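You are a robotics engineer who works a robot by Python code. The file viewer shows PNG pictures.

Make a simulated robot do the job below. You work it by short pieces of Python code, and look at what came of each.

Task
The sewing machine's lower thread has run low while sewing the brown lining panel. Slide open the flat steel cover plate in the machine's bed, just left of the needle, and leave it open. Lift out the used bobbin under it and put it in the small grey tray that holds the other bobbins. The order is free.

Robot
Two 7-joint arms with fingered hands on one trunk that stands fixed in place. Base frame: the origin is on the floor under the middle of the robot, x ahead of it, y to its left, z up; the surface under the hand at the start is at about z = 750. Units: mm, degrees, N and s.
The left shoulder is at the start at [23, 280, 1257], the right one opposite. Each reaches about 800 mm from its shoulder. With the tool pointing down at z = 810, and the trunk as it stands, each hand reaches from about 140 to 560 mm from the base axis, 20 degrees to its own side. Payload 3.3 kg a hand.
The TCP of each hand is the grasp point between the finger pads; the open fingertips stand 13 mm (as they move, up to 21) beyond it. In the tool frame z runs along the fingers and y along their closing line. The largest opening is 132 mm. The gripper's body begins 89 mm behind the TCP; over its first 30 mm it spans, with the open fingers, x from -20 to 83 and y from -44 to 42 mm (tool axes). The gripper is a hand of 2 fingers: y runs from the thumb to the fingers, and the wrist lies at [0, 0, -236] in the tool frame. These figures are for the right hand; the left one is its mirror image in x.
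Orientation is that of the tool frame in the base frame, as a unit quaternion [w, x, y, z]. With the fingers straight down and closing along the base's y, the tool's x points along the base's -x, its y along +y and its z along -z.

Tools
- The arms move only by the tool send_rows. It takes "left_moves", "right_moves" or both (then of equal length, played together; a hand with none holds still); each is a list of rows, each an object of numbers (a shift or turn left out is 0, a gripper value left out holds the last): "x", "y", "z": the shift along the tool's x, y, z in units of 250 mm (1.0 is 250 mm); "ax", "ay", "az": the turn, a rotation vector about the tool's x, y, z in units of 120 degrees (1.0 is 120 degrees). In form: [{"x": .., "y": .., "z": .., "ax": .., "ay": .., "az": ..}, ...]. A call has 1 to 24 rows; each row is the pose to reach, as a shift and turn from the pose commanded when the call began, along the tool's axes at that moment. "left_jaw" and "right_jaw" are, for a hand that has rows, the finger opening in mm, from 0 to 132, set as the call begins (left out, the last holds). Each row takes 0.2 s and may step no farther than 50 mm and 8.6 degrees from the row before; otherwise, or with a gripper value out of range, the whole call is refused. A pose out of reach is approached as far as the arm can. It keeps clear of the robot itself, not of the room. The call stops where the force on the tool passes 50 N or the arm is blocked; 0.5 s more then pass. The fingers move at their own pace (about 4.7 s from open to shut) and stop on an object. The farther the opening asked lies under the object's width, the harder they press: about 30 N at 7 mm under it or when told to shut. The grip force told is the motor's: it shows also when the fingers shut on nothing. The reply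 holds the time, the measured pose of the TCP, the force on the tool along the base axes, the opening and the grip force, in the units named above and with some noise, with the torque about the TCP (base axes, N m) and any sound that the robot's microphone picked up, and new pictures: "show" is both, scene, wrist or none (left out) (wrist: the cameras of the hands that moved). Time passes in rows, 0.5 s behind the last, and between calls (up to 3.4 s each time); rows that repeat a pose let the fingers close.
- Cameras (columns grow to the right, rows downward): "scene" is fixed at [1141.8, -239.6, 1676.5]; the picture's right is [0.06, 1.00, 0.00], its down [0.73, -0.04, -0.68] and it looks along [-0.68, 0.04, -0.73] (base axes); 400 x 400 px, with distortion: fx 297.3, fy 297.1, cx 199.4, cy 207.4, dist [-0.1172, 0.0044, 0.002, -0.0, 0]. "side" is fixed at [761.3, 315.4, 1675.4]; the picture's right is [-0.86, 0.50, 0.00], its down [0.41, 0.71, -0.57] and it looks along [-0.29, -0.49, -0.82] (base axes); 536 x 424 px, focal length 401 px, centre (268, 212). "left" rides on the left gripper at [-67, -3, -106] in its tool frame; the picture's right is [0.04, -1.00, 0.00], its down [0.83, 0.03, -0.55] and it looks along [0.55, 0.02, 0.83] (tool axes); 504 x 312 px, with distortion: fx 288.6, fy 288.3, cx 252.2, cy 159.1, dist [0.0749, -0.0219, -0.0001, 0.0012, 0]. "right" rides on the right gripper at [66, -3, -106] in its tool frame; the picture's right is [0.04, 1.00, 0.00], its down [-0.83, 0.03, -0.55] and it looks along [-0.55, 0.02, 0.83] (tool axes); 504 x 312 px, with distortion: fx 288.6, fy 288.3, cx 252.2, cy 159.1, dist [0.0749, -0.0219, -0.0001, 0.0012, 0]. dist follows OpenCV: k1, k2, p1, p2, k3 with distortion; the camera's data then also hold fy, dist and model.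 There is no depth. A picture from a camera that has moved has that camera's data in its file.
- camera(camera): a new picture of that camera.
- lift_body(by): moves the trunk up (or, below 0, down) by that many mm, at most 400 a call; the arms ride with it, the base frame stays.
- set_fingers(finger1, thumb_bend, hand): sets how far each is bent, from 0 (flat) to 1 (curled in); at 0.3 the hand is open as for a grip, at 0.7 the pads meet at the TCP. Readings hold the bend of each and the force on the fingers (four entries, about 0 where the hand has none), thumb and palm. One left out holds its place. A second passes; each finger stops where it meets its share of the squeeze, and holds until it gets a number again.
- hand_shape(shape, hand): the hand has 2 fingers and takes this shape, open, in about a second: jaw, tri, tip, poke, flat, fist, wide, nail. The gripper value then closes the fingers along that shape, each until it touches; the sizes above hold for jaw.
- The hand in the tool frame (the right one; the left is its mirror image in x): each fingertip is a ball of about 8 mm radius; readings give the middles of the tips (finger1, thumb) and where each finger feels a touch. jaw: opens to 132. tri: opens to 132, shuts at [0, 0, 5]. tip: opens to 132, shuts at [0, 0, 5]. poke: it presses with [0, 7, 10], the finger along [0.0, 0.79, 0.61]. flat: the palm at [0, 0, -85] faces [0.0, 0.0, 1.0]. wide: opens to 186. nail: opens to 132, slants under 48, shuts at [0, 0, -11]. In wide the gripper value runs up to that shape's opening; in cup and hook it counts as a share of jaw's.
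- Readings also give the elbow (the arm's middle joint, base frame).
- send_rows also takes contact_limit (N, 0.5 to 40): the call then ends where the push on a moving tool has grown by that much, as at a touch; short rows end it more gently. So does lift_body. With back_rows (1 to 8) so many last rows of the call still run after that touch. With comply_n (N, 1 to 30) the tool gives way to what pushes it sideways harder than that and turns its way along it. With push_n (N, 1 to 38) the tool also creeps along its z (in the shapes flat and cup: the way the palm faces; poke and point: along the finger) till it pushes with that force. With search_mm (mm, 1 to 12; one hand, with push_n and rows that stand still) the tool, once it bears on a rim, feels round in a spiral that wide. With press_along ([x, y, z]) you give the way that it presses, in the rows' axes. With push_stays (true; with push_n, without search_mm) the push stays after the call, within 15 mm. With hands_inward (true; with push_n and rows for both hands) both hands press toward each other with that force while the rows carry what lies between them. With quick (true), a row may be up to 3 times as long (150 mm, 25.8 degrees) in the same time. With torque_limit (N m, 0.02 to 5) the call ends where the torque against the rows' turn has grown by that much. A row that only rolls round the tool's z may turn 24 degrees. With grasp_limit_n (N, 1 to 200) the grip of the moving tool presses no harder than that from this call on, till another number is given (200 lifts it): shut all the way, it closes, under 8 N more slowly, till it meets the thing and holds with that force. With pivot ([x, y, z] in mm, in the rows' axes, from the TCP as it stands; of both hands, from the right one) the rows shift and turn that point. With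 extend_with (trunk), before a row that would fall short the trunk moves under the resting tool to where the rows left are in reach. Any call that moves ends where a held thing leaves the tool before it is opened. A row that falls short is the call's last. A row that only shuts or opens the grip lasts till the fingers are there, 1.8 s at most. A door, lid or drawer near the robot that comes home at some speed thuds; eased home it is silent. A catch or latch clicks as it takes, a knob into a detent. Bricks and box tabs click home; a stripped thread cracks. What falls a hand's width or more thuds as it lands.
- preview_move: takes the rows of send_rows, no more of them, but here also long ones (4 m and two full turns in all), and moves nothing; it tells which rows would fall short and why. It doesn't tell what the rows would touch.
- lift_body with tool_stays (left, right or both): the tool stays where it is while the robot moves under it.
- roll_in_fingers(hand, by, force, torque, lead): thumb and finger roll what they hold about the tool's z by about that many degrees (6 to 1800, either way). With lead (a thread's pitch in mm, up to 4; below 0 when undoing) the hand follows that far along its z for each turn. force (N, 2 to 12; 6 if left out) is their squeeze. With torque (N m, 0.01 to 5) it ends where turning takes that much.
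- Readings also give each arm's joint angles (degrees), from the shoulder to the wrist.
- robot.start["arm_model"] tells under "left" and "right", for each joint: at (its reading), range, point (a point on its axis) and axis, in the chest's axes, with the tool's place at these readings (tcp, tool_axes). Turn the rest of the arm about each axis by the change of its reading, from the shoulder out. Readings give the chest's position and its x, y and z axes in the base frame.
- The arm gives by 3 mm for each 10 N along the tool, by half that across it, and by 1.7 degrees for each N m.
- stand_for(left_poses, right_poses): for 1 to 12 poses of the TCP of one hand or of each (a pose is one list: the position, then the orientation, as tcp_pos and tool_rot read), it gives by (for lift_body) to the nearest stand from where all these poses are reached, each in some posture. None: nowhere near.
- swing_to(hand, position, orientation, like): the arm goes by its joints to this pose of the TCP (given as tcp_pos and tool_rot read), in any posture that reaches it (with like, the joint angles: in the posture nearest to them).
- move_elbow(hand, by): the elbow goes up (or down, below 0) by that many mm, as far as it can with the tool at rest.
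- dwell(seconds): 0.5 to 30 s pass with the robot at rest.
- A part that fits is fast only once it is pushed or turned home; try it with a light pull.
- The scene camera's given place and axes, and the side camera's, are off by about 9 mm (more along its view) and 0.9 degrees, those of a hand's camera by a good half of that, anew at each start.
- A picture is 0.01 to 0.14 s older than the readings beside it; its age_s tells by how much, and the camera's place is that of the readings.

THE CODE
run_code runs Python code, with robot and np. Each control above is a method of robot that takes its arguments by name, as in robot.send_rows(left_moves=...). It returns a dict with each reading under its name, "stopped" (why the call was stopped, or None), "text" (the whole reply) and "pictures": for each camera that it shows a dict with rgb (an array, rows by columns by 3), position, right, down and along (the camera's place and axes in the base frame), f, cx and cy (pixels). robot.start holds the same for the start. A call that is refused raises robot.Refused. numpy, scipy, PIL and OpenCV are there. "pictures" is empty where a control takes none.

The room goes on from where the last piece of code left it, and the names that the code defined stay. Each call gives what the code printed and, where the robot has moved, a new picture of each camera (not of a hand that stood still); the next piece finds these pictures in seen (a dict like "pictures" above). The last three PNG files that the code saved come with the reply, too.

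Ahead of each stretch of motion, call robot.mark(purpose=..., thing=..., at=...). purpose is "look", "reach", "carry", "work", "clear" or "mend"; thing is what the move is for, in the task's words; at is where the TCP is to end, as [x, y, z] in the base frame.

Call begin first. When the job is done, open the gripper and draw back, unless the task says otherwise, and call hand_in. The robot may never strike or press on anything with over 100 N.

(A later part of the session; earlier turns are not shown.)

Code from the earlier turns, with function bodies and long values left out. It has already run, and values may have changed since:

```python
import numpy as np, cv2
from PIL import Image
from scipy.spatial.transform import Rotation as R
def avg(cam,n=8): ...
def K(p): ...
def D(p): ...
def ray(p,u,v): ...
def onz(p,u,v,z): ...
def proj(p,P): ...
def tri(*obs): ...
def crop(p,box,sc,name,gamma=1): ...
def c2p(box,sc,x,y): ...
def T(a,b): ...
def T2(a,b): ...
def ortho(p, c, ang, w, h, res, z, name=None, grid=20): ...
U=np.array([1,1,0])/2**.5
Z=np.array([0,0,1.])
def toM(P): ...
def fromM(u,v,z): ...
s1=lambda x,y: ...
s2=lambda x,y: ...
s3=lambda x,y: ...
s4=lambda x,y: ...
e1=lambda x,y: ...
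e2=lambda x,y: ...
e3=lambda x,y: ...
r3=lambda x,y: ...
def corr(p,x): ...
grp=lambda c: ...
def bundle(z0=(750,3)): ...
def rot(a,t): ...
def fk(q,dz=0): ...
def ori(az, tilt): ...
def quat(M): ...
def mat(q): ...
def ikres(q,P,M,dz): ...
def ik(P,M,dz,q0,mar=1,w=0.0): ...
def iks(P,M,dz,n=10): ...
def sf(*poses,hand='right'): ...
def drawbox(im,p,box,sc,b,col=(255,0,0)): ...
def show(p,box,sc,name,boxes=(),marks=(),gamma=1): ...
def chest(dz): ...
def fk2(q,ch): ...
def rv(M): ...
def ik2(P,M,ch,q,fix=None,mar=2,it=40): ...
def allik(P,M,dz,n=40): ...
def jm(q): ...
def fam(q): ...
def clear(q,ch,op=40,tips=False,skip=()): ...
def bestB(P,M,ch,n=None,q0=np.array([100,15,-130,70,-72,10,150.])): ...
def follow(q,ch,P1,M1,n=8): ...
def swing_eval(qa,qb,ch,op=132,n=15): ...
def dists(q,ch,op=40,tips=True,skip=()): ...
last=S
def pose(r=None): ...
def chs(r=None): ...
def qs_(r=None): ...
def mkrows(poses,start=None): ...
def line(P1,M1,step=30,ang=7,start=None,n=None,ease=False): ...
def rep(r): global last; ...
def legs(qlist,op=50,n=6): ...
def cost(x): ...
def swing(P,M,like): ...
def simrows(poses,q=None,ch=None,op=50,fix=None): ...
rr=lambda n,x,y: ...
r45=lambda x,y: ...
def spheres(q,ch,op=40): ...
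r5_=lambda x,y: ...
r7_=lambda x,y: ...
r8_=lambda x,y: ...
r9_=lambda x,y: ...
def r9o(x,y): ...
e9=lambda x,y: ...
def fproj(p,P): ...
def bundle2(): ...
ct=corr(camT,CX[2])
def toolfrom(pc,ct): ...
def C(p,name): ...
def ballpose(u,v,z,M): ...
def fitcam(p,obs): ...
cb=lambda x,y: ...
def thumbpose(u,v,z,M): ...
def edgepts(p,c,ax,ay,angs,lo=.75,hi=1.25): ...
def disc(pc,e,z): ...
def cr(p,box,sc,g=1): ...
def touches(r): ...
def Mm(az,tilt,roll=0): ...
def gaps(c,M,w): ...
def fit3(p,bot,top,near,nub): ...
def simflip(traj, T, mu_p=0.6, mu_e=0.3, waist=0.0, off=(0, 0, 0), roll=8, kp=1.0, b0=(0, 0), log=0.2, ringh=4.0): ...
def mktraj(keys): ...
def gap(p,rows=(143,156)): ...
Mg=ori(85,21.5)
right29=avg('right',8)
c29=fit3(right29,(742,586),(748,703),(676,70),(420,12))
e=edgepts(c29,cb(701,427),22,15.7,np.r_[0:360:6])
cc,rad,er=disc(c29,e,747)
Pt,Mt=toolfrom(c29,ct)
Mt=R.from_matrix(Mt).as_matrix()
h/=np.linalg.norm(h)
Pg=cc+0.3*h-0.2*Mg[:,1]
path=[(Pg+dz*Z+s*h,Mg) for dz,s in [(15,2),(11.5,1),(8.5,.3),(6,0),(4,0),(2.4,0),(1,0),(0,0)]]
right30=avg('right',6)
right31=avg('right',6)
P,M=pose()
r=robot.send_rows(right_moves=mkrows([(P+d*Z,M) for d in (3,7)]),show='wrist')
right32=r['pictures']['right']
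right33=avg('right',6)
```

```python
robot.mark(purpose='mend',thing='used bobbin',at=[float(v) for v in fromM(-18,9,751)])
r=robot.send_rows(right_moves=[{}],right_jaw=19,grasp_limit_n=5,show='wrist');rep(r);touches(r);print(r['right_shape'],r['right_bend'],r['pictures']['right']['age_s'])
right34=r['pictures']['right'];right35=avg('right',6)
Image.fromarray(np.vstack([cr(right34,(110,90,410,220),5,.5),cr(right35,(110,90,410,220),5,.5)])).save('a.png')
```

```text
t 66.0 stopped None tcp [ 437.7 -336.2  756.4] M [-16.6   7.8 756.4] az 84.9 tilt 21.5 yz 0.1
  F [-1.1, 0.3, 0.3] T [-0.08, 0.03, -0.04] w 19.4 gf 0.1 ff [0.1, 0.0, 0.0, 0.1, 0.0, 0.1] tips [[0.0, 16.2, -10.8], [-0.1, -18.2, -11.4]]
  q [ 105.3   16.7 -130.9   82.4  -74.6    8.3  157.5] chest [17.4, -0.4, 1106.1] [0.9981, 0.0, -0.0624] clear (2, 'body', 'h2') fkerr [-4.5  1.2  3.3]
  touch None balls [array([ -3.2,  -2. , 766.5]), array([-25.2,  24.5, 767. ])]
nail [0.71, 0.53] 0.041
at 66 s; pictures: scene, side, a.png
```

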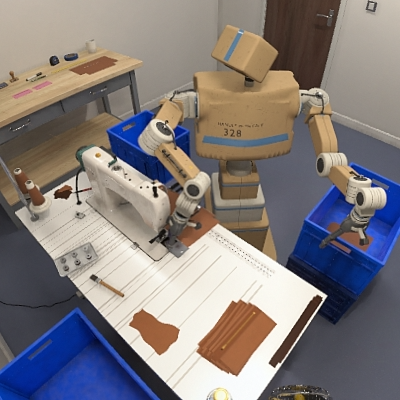

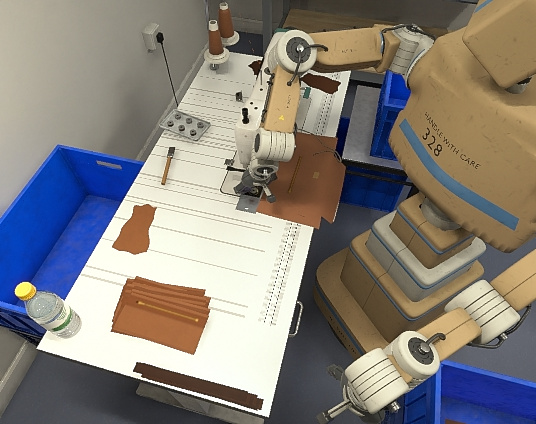

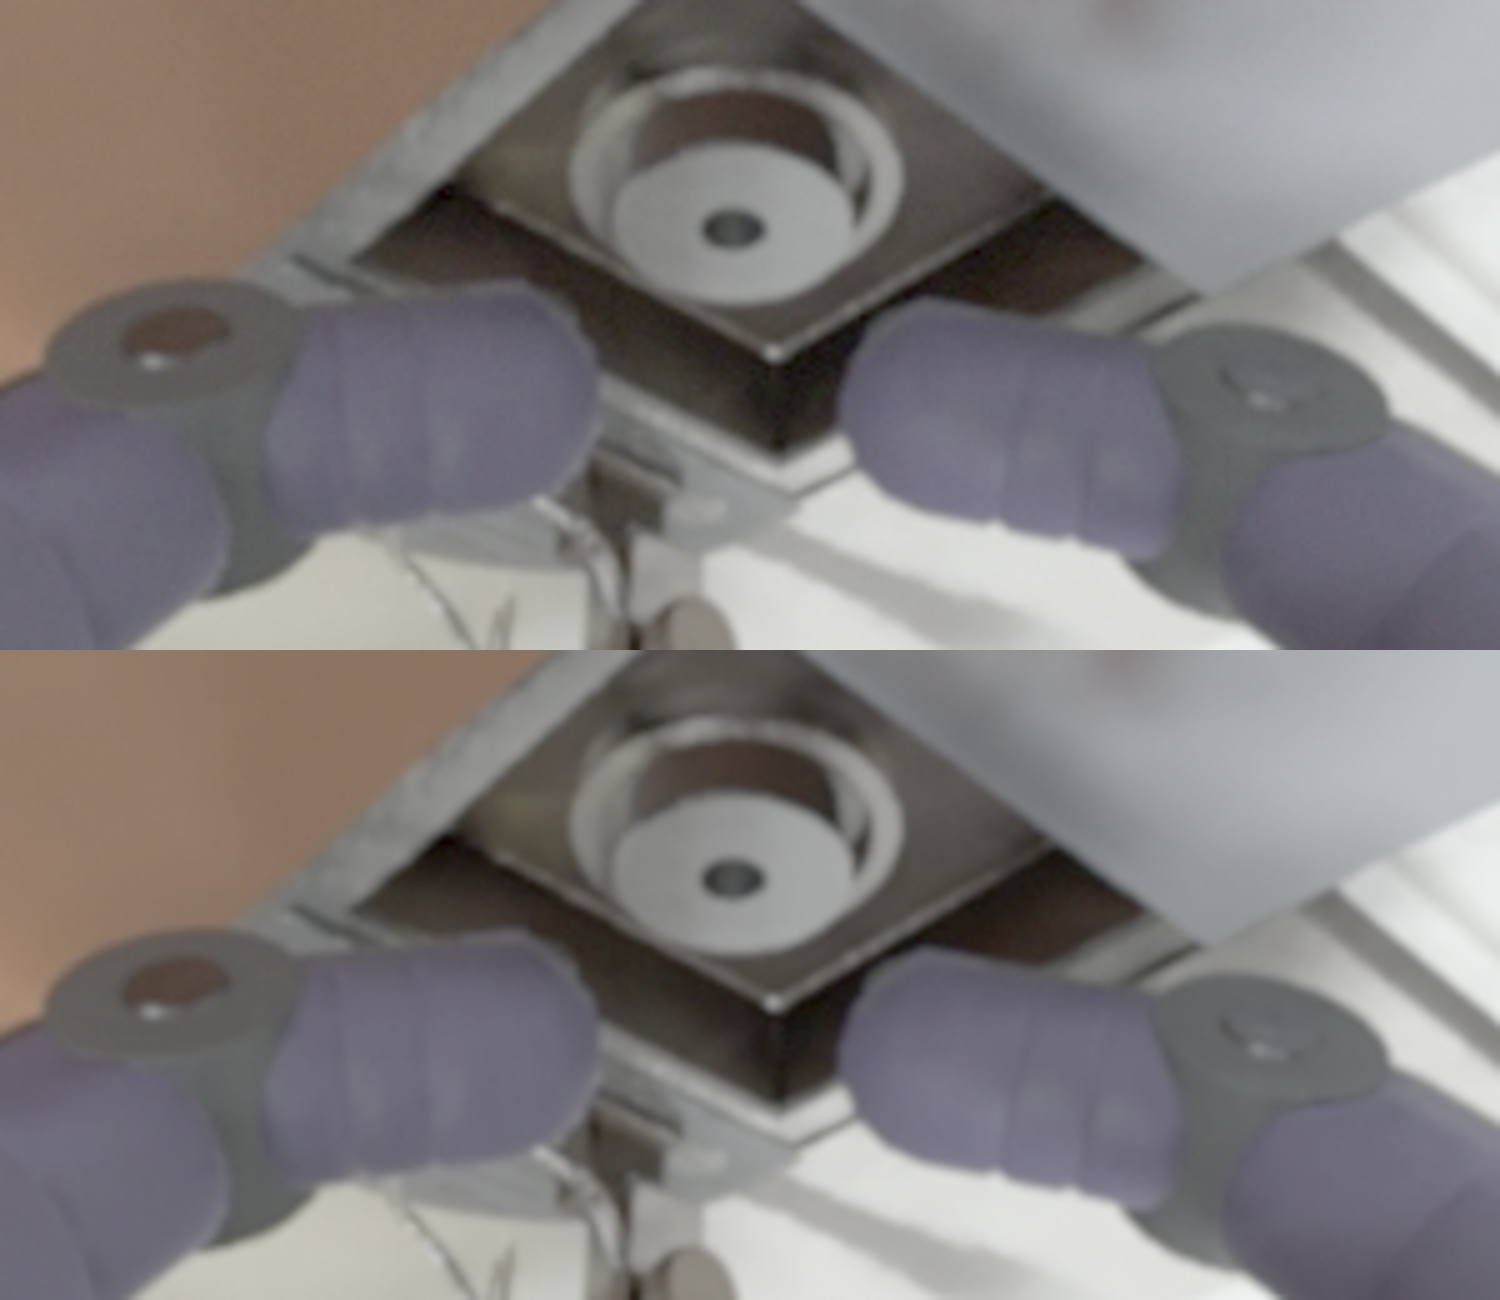

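```python
c35=fitcam(right35,[('pk_bot',c2p((110,90),5,774,356)),('pk_top',c2p((110,90),5,778,464)),('pl_ib2',c2p((110,90),5,1208,298))])
e=edgepts(c35,c2p((110,90),5,734,224),24,16.3,np.r_[0:360:6]);cc,rad,er=disc(c35,e,747)
Pt,Mt=toolfrom(c35,ct);Mt=R.from_matrix(Mt).as_matrix();print(toM(cc),rad,'tcp',toM(Pt))
Pg=cc+0.0*h+0.2*Mg[:,1];Pg[2]=750.6;print('target',toM(Pg))
Pu=Pg+10*Z
r=robot.send_rows(right_moves=mkrows([(Pu,Mg)],start=(Pt,Mt)));rep(r)
r=robot.set_fingers(finger1=0.650,thumb_bend=0.650,hand='right');rep(r);touches(r)
path=[(Pg+dz*Z,Mg) for dz in (7.5,5,3,1.3,0)]
r=robot.send_rows(right_moves=mkrows(path,start=(Pu,Mg)),contact_limit=12);rep(r);touches(r);print(r['right_bend'])
right36=avg('right',6);crop(right36,(200,105,320,175),10,'a.png',.5)
```

```text
corr [-0.09 -0.01  0.56 -0.05  0.01 -0.05] res [ 0.8  2.2 -0.2 -0.5 -0.5 -1.2]
[-16.7   8.4 747. ] 10.754455133188435 tcp [-16.4   7.7 756.9]
target [-16.5   8.2 750.6]
t 66.6 stopped None tcp [ 435.2 -335.9  760.1] M [-18.2   9.8 760.1] az 85.2 tilt 21.5 yz -0.2
  F [-0.7, 0.1, 0.2] T [0.0, 0.03, -0.03] w 19.2 gf 0.0 ff [0.0, 0.0, 0.0, 0.0, 0.0, 0.1] tips [[0.7, 18.4, -11.4], [-0.5, -18.9, -11.4]]
  q [ 105.9   17.  -130.7   83.3  -74.8    8.2  157.4] chest [17.3, -0.4, 1106.1] [0.9981, 0.0, -0.0623] clear (1, 'body', 'h2') fkerr [-2.4  1.2  3.2]
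t 67.9 stopped None tcp [ 435.2 -335.9  760. ] M [-18.2   9.8 760. ] az 85.2 tilt 21.5 yz -0.2
  F [-0.1, 0.4, 1.0] T [0.01, 0.02, -0.01] w 7.2 gf 0.1 ff [0.0, 0.0, 0.0, 0.1, 0.2, 0.0] tips [[-0.3, 9.0, -7.3], [0.0, -13.5, -5.6]]
  q [ 105.9   17.  -130.7   83.2  -74.8    8.2  157.4] chest [17.4, -0.4, 1106.1] [0.9981, 0.0, -0.0624] clear (0, 'body', 'h2') fkerr [-1.9  1.   3.4]
  touch None balls [array([-10.5,   4.5, 766.9]), array([-25.3,  21.5, 765.2])]
t 69.4 stopped None tcp [ 435.6 -334.5  752. ] M [-16.9  10.5 752. ] az 85.2 tilt 21.6 yz 0.0
  F [-1.9, -0.2, 9.2] T [0.0, 0.05, 0.02] w 0.0 gf 5.7 ff [3.6, 0.0, 0.0, 0.0, 7.7, 0.0] tips [[-0.9, 7.1, -1.7], [0.6, -6.5, -2.9]]
  q [ 104.6   16.5 -130.8   82.2  -74.4    7.7  157.3] chest [16.1, -0.1, 1105.9] [0.9981, -0.0001, -0.0616] clear (4, 'body', 'h1') fkerr [-3.8  0.9  3.5]
  touch [[3.1, 3.4, 4.6], [4.3, -3.6, 4.9]] balls [array([-12.5,   5. , 753.9]), array([-19.9,  16.5, 754.5])]
  touch M [array([-13.8,   8.7, 746.6]), array([-17.5,  14.7, 745.9])]
[0.72, 0.85]
at 69 s; pictures: scene, right, side, a.png
```

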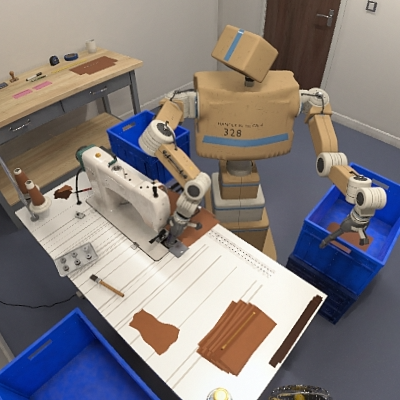

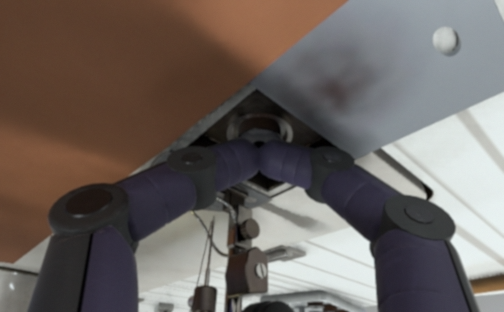

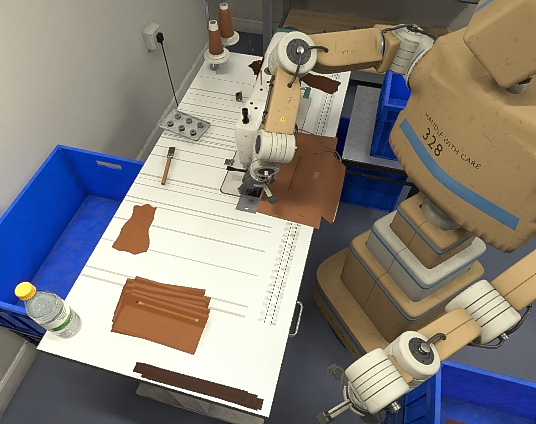

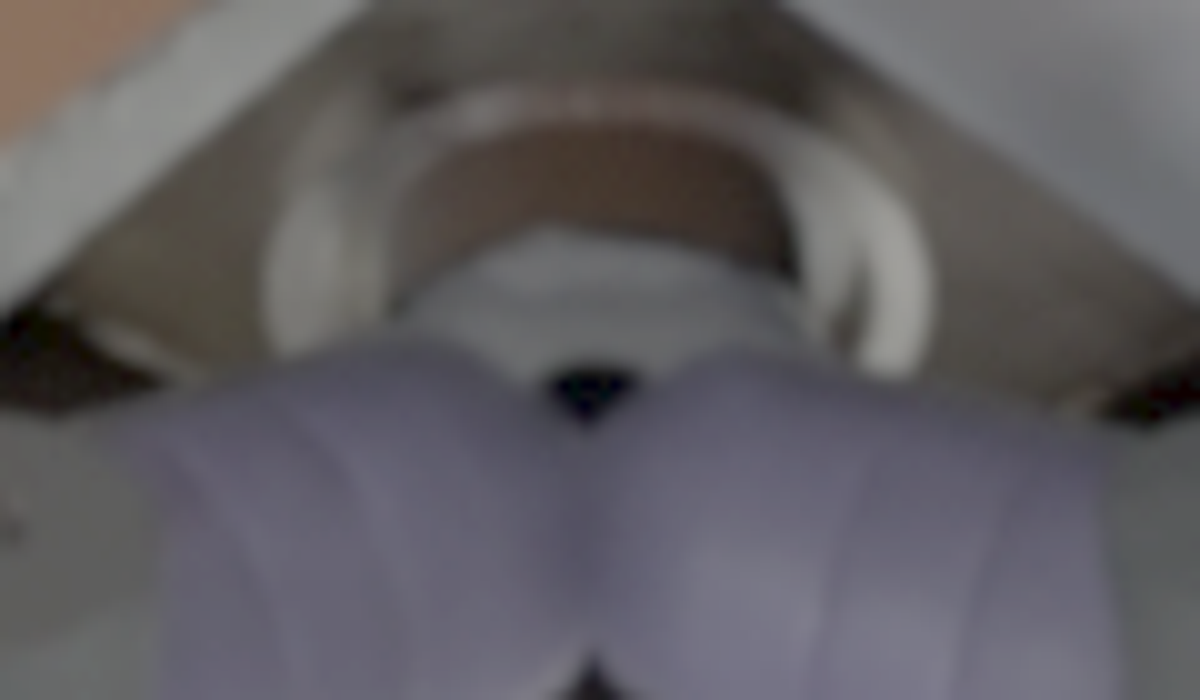

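```python
P,M=pose()
path=[(P+7*Z+1*h,M)]+line(fromM(-7,19,784),Mg,n=3,start=(P+7*Z+1*h,M))
robot.mark(purpose='mend',thing='used bobbin',at=[float(v) for v in fromM(-7,19,784)])
r=robot.send_rows(right_moves=mkrows(path,start=(P-2.5*Z,M)),grasp_limit_n=200);rep(r)
if pose()[0][2]>781:
    r=robot.hand_shape(shape='jaw',hand='right');rep(r)
    robot.mark(purpose='reach',thing='used bobbin',at=[float(v) for v in Pg])
    P,M=pose()
    r=robot.send_rows(right_moves=mkrows(line(fromM(-11,15,776),Mg,n=9)),right_jaw=19.5,grasp_limit_n=200);rep(r);print(r['right_shape'],r['right_bend'])
right37=avg('right',8);crop(right37,(142,40,372,190),6,'a.png',.6)
```

```text
t 70.4 stopped stopped in row 3 (right hand): the held thing left the tool; the commanded pose is now the measured one tcp [ 437.2 -327.3  771.8] M [-10.7  14.5 771.8] az 85.5 tilt 21.5 yz -0.1
  F [-0.4, -0.8, -0.1] T [0.04, -0.01, 0.01] w 16.6 gf 0.0 ff [0.0, 0.0, 0.0, 0.1, 0.0, 0.0] tips [[0.0, 17.3, 5.0], [0.9, -15.6, 2.3]]
  q [ 107.5   15.8 -130.9   83.8  -75.3   10.   158.2] chest [16.9, -0.1, 1107.3] [0.9981, 0.0, -0.0621] clear (5, 'body', 'h2') fkerr [-4.6 -0.3  3.3]
at 70 s; pictures: scene, right, side, a.png
```

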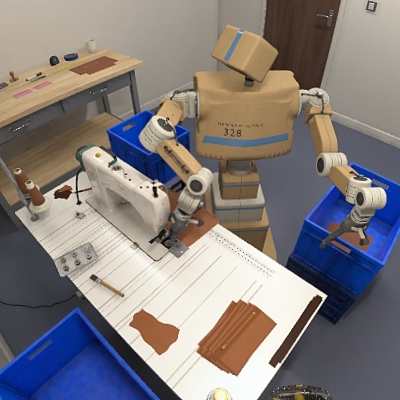

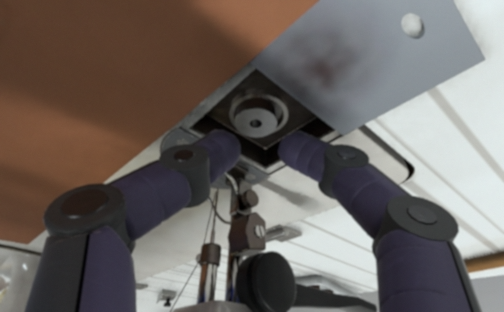

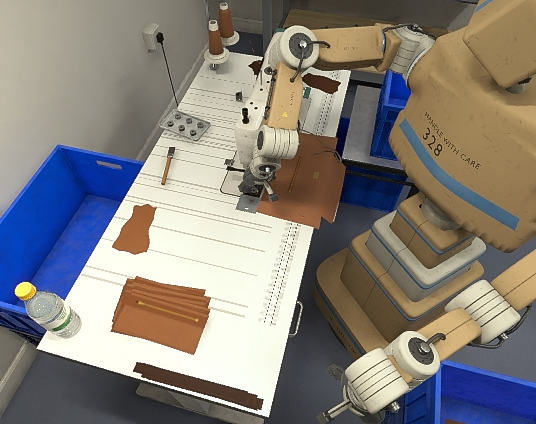

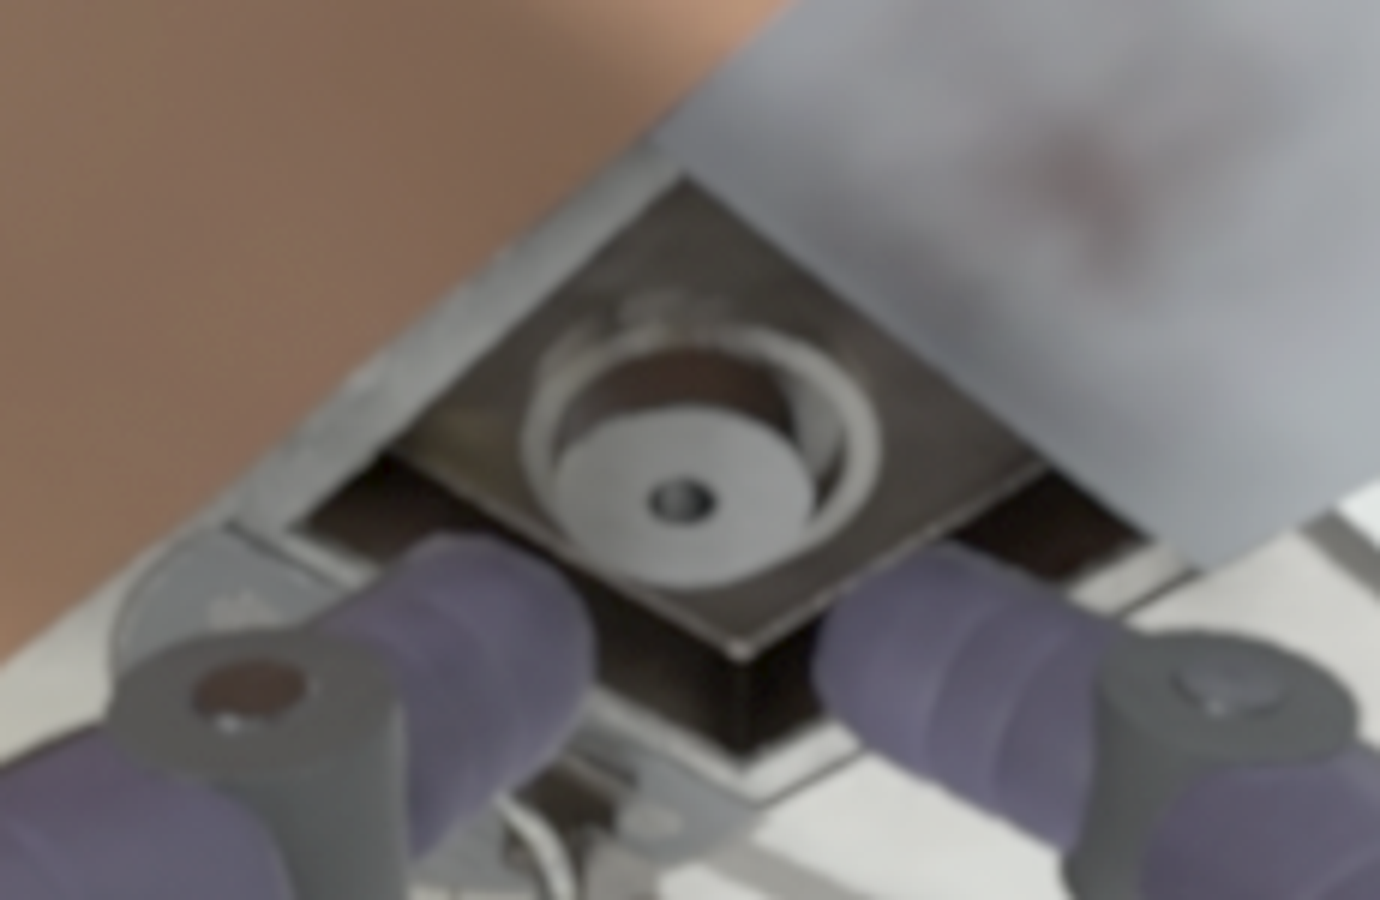

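```python
r=robot.send_rows(right_moves=mkrows(line(fromM(-8,18,781),Mg,n=2)));rep(r)
if pose()[0][2]>778:
    r=robot.hand_shape(shape='jaw',hand='right');rep(r)
    robot.mark(purpose='reach',thing='used bobbin',at=[float(v) for v in Pg])
    r=robot.send_rows(right_moves=mkrows(line(fromM(-12,13,773),Mg,n=12)),right_jaw=19.5,grasp_limit_n=200);rep(r);print(r['right_shape'],r['right_bend'])
right38=avg('right',8);crop(right38,(142,50,372,200),6,'a.png',.6)
```

```text
t 71.2 stopped None tcp [ 435.3 -322.7  781.4] M [ -8.8  19.1 781.4] az 84.8 tilt 21.4 yz -0.2
  F [0.4, 0.0, 1.0] T [0.01, 0.03, 0.03] w 18.2 gf 0.1 ff [0.0, 0.0, 0.0, 0.0, 0.0, 0.0] tips [[0.0, 17.3, 5.0], [0.4, -16.8, 4.4]]
  q [ 108.6   15.5 -129.9   84.3  -76.6   11.   159. ] chest [16.9, -0.1, 1107.3] [0.9981, 0.0, -0.0621] clear (11, 'body', 'h2') fkerr [-3.4  0.5  3.7]
t 72.1 stopped None tcp [ 435.3 -323.   781.2] M [ -9.   18.9 781.2] az 84.7 tilt 21.5 yz -0.1
  F [0.4, -0.5, -0.4] T [-0.02, 0.01, -0.03] w 124.8 gf 0.0 ff [0.1, 0.0, 0.0, 0.0, 0.0, 0.1] tips [[-0.1, 67.8, 8.7], [0.0, -71.9, 6.4]]
  q [ 108.6   15.5 -129.9   84.3  -76.6   11.   159. ] chest [16.9, -0.2, 1107.3] [0.9981, 0.0, -0.0621] clear (11, 'body', 'h2') fkerr [-3.4  0.7  3.9]
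t 77.3 stopped None tcp [ 437.  -329.1  772.1] M [-12.1  13.4 772.1] az 85.2 tilt 21.5 yz 0.2
  F [-0.8, -0.3, 0.0] T [-0.02, 0.01, 0.01] w 19.4 gf 0.1 ff [0.0, 0.0, 0.0, 0.1, 0.1, 0.0] tips [[-0.1, 16.9, 5.6], [0.6, -18.2, 5.3]]
  q [ 107.6   16.3 -130.5   84.1  -75.5    9.4  158.3] chest [16.9, -0.2, 1107.3] [0.9981, 0.0, -0.0621] clear (4, 'body', 'h2') fkerr [-3.1  0.2  4.3]
jaw [0.64, 0.64]
at 77 s; pictures: scene, side, a.png
```

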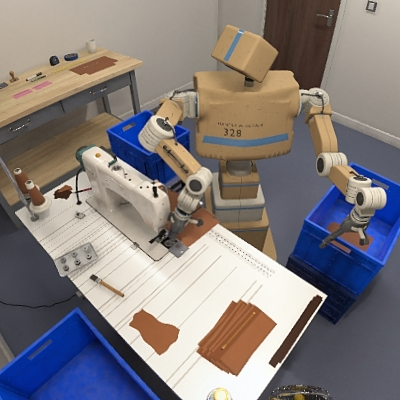

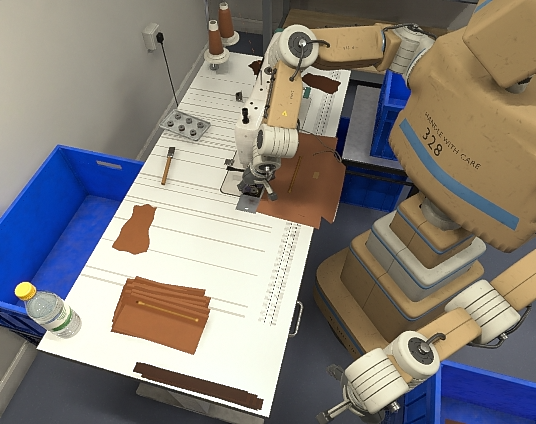

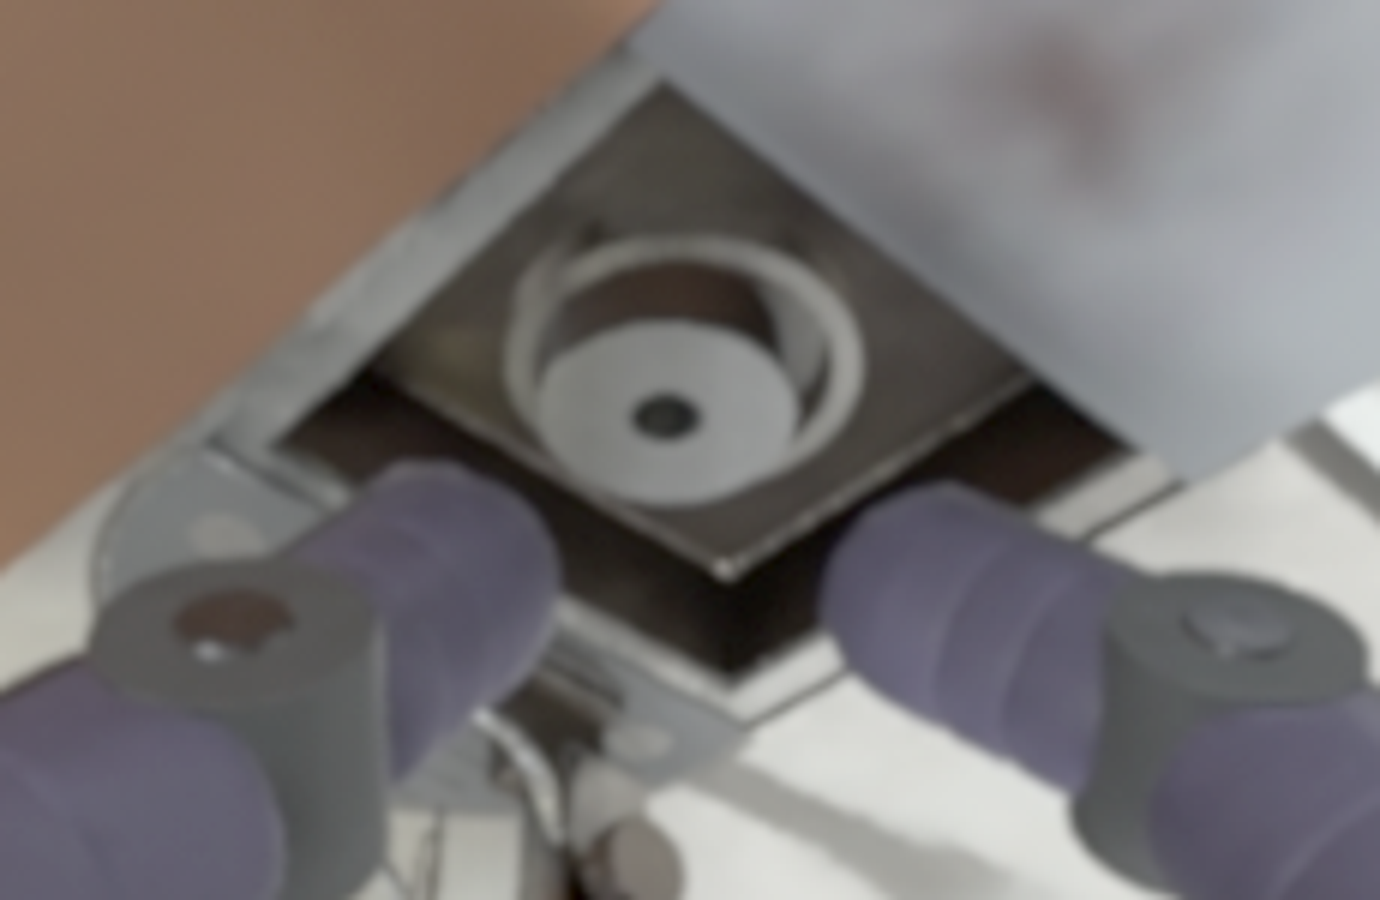

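```python
c38=fit3(right38,(724,577),(729,692),(662,76),None)
e=edgepts(c38,cb(667,413),21.7,15.5,np.r_[0:360:6]);cc,rad,er=disc(c38,e,747)
Pt,Mt=toolfrom(c38,ct);Mt=R.from_matrix(Mt).as_matrix();print(toM(cc),rad,'tcp',toM(Pt),'bobbin y off ring',(cc-fromM(-16.4,8.1,747))@Mg[:,1])
Pg=cc-0.5*h+0.8*Mg[:,1];Pg[2]=750.2;print('target',toM(Pg))
path=[(Pg+dz*Z+s*h,Mg) for dz,s in [(18,4),(14,2),(10,.7),(6.5,0),(4,0),(2,0),(0,0)]]
r=robot.send_rows(right_moves=mkrows(path,start=(Pt,Mt)),contact_limit=12);rep(r);touches(r)
right39=avg('right',6);crop(right39,(200,105,320,175),10,'a.png',.5)
```

```text
corr [ 0.15  0.4   1.53  0.02  0.03 -0.02] res [ 0.8  0.9 -0.2 -1.9 -0.3  0.7]
[-17.7   9.3 747. ] 10.77641195955747 tcp [-11.4  11.7 772.5] bobbin y off ring -1.7353375786100085
target [-17.6   8.4 750.2]
t 79.1 stopped None tcp [ 436.7 -337.4  752.1] M [-18.2   7.7 752.1] az 84.9 tilt 21.5 yz -0.2
  F [0.3, 0.2, 3.8] T [-0.02, -0.06, -0.01] w 20.0 gf 0.2 ff [2.8, 0.0, 0.0, 0.0, 0.2, 0.0] tips [[0.3, 18.2, 4.9], [0.6, -18.2, 5.3]]
  q [ 104.6   16.6 -131.3   81.9  -74.     8.   157.4] chest [16.8, -0.1, 1107.4] [0.9981, 0.0, -0.062] clear (2, 'body', 'h1') fkerr [-4.2  1.6  3.6]
  touch [[2.5, 16.9, 11.0], None] balls [array([ -7.7,  -7.2, 747.4]), array([-30.9,  20.8, 747. ])]
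  touch M [array([ -8.7,  -6.3, 740.9]), None]
at 79 s; pictures: scene, right, side, a.png
```

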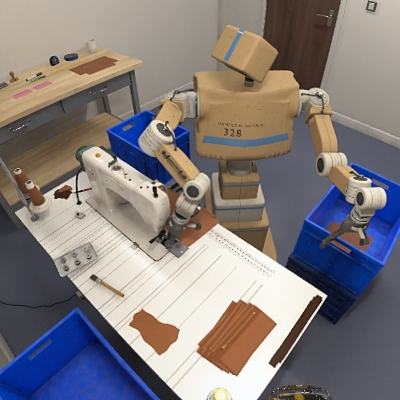

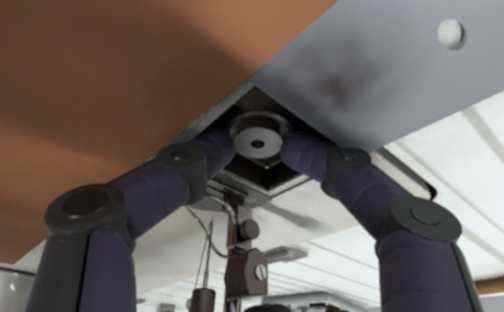

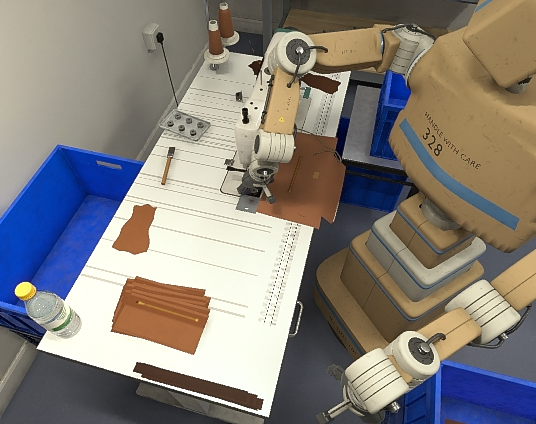

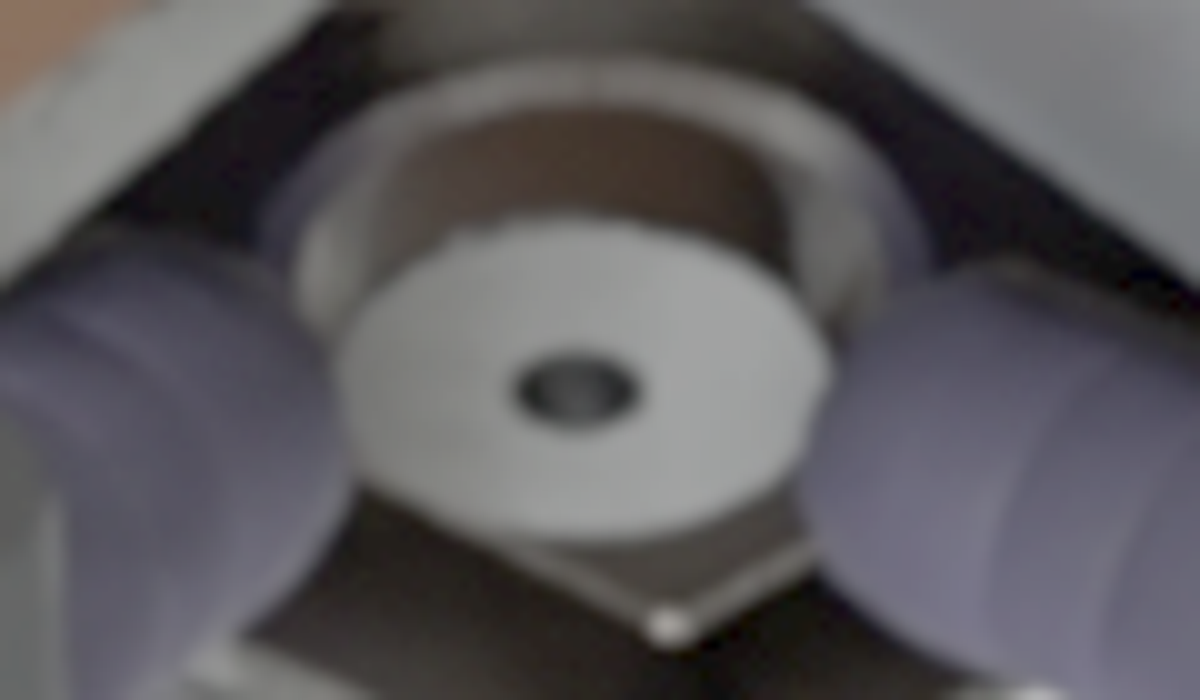

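```python
P,M=pose()
P1=P-1.0*Z+.5*M[:,1]
r=robot.send_rows(right_moves=mkrows([(P1,M)]*2),right_jaw=0,grasp_limit_n=4);rep(r);touches(r)
right40=avg('right',4)
P,M=pose()
path=[(P+9*Z,M),(P+18*Z+2*h,M),(P+23*Z+2*h+11*U,M),(P+23*Z+2*h+29*U,M),(P+20*Z+2*h+43*U,M)]
robot.mark(purpose='carry',thing='used bobbin',at=[float(v) for v in fromM(-209,-258,770)])
r=robot.send_rows(right_moves=mkrows(path),show='wrist');rep(r);touches(r)
right41=r['pictures']['right'];right42=avg('right',6)
crop(right40,(200,105,320,175),10,'a.png',.5)
Image.fromarray(np.vstack([cr(right41,(110,70,410,220),5,.5),cr(right42,(110,70,410,220),5,.5)])).save('b.png')
```

```text
t 80.0 stopped None tcp [ 437.9 -336.5  752.5] M [-16.7   7.5 752.5] az 84.9 tilt 21.5 yz -0.0
  F [0.3, -0.6, 6.9] T [-0.03, -0.03, -0.01] w 17.2 gf 4.3 ff [6.6, 0.1, 0.1, 0.0, 4.9, 0.0] tips [[0.4, 15.5, 5.4], [0.0, -14.2, 3.5]]
  q [ 104.4   16.4 -131.4   81.3  -74.     8.1  157.2] chest [16.6, 0.0, 1107.4] [0.9981, 0.0, -0.0618] clear (1, 'body', 'h1') fkerr [-4.5  0.2  2.5]
  touch [[1.8, 11.9, 8.9], [1.3, -10.5, 7.5]] balls [array([ -8. ,  -5.4, 747.3]), array([-26.8,  17.6, 749.2])]
  touch M [array([-10.3,  -2.7, 743.6]), array([-24.6,  14.6, 745. ])]
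t 81.0 stopped stopped in row 4 (right hand): the held thing left the tool; the commanded pose is now the measured one tcp [ 445.4 -327.4  772.1] M [ -4.9   8.6 772.1] az 85.0 tilt 21.6 yz -0.3
  F [0.6, 0.3, 0.0] T [-0.02, -0.04, 0.01] w 1.7 gf 0.7 ff [0.0, 0.1, 0.1, 0.0, 0.0, 0.1] tips [[-0.2, 8.4, 5.2], [0.6, -8.8, 3.3]]
  q [ 106.5   14.8 -130.2   79.4  -76.3   10.9  155.7] chest [17.1, 0.1, 1107.3] [0.9981, -0.0001, -0.0623] clear (5, 'body', 'h2') fkerr [-3.4  0.7  4. ]
  touch None balls [array([ -1.2,   0.9, 767.3]), array([-11.1,  15. , 768.9])]
at 81 s; pictures: scene, right, side, a.png, b.png
```

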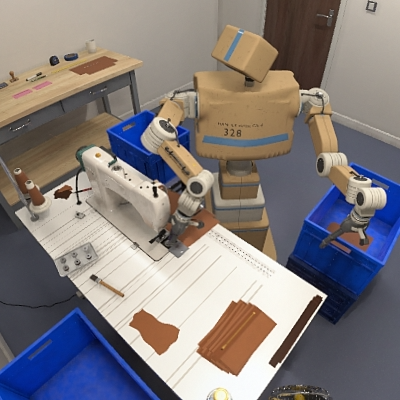

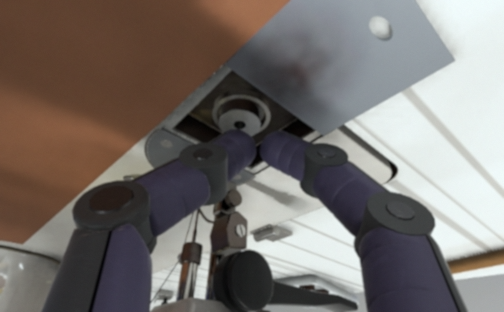

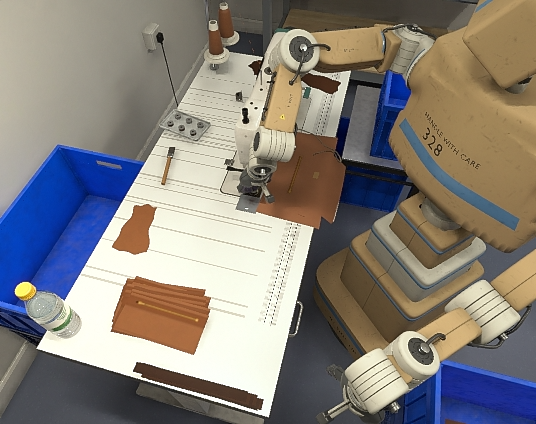

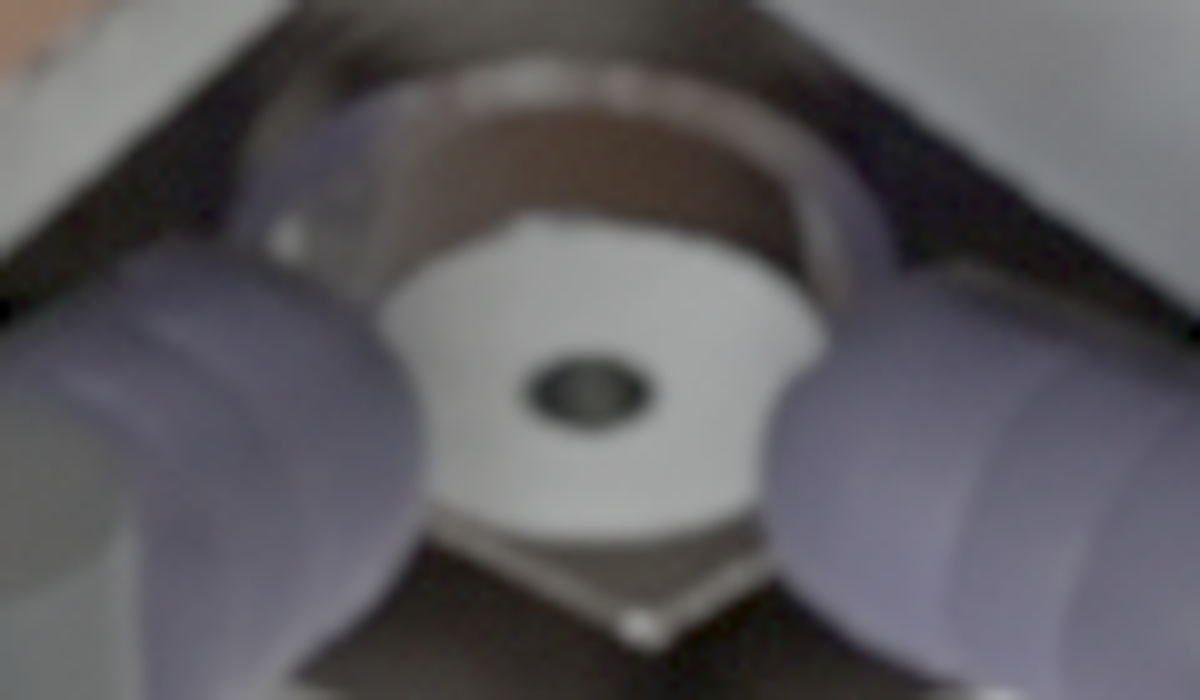

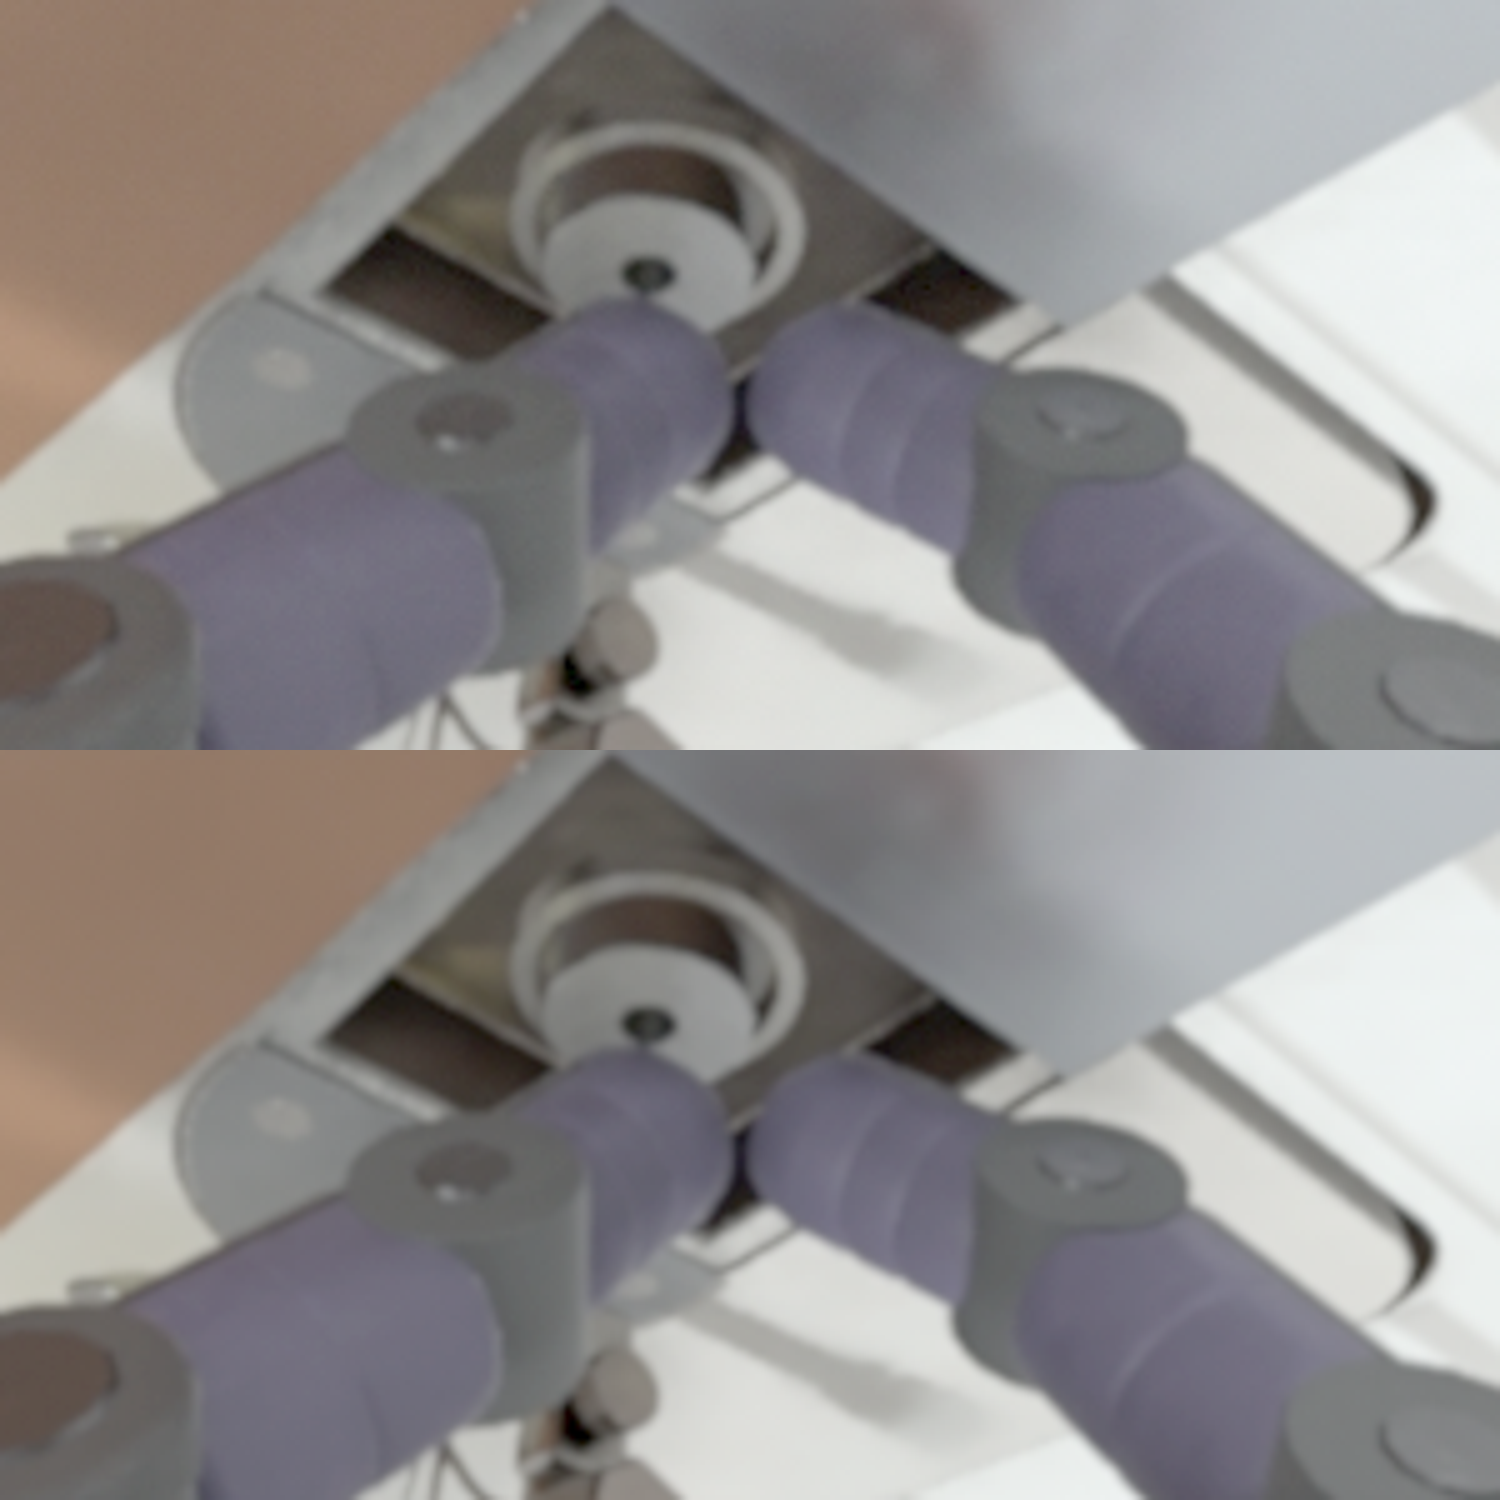

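```python
import inspect
p=avg('right',4)
crop(p,(142,50,362,230),5,'a.png')
s=robot.camera(camera='side')['pictures']['side']
from PIL import Image
Image.fromarray(s['rgb']).resize((1072,848),Image.LANCZOS).save('b.png')
Image.fromarray(p['rgb'].astype('uint8')).resize((1008,624),Image.LANCZOS).save('c.png')
print(pose())
print({k:v for k,v in last.items() if k not in('pictures',)})
```

```text
(array([ 445.4, -327.4,  772.1]), array([[ 0.08181809,  0.9959007 , -0.03856944],
       [ 0.9264725 , -0.09026466, -0.36537789],
       [-0.36736155, -0.00583901, -0.93005989]]))
{'stopped': 'stopped in row 4 (right hand): the held thing left the tool; the commanded pose is now the measured one', 'text': "t: 81.0\nleft_tcp_pos: [556.5, 280.2, 844.0]\nleft_tool_rot: [-0.021, 0.001, 1.0, 0.001]\nleft_wrist_force: [0.7, -0.6, 0.9]\nleft_torque: [-0.02, 0.01, -0.04]\nleft_grip_width: 131.9\nleft_gripper_force: 0.1\nleft_shape: jaw\nleft_bend: [0.3, 0.3]\nleft_finger forces: [0.1, 0.0, 0.0, 0.0, 0.1, 0.1]\nleft_fingertips: [[-0.2, 73.8, 5.0], [-0.5, -75.5, 5.2]]\nleft_joint angles: [66.3, -0.1, 0.4, 51.2, -1.0, -116.2, 90.8]\nleft_elbow: [302.9, 277.8, 1002.1]\nright_tcp_pos: [445.4, -327.4, 772.1]\nright_tool_rot: [0.124, 0.725, 0.663, -0.14]\nright_wrist_force: [0.6, 0.3, 0.0]\nright_torque: [-0.02, -0.04, 0.01]\nright_grip_width: 1.7\nright_gripper_force: 0.7\nright_shape: jaw\nright_bend: [0.69, 0.69]\nright_finger forces: [0.0, 0.1, 0.1, 0.0, 0.0, 0.1]\nright_fingertips: [[-0.2, 8.4, 5.2], [0.6, -8.8, 3.3]]\nright_joint angles: [106.5, 14.8, -130.2, 79.4, -76.3, 10.9, 155.7]\nright_elbow: [317.3, -333.3, 1158.0]\nright joints allow a turn about the tool's z of: [20.0, -330.0]\ntrunk travel left (down, up): [-388.0, 373.0]\nchest position: [17.1, 0.1, 1107.3]\nchest axes: [[0.9981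, -0.0001, -0.0623], [0.0001, 1.0, -0.0002], [0.0623, 0.0002, 0.9981]]\nstopped in row 4 (right hand): the held thing left the tool; the commanded pose is now the measured one", 't': 81.0, 'left_tcp_pos': [556.5, 280.2, 844.0], 'left_tool_rot': [-0.021, 0.001, 1.0, 0.001], 'left_wrist_force': [0.7, -0.6, 0.9], 'left_torque': [-0.02, 0.01, -0.04], 'left_grip_width': 131.9, 'left_gripper_force': 0.1, 'left_shape': 'jaw', 'left_bend': [0.3, 0.3], 'left_finger forces': [0.1, 0.0, 0.0, 0.0, 0.1, 0.1], 'left_fingertips': [[-0.2, 73.8, 5.0], [-0.5, -75.5, 5.2]], 'left_joint angles': [66.3, -0.1, 0.4, 51.2, -1.0, -116.2, 90.8], 'left_elbow': [302.9, 277.8, 1002.1], 'right_tcp_pos': [445.4, -327.4, 772.1], 'right_tool_rot': [0.124, 0.725, 0.663, -0.14], 'right_wrist_force': [0.6, 0.3, 0.0], 'right_torque': [-0.02, -0.04, 0.01], 'right_grip_width': 1.7, 'right_gripper_force': 0.7, 'right_shape': 'jaw', 'right_bend': [0.69, 0.69], 'right_finger forces': [0.0, 0.1, 0.1, 0.0, 0.0, 0.1], 'right_fingertips': [[-0.2, 8.4, 5.2], [0.6, -8.8, 3.3]], 'right_joint angles': [106.5, 14.8, -130.2, 79.4, -76.3, 10.9, 155.7], 'right_elbow': [317.3, -333.3, 1158.0], "right joints allow a turn about the tool's z of": [20.0, -330.0], 'trunk travel left (down, up)': [-388.0, 373.0], 'chest position': [17.1, 0.1, 1107.3], 'chest axes': [[0.9981, -0.0001, -0.0623], [0.0001, 1.0, -0.0002], [0.0623, 0.0002, 0.9981]], 'stopped in row 4 (right hand)': 'the held thing left the tool; the commanded pose is now the measured one'}
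at 81 s; pictures: a.png, b.png, c.png
```

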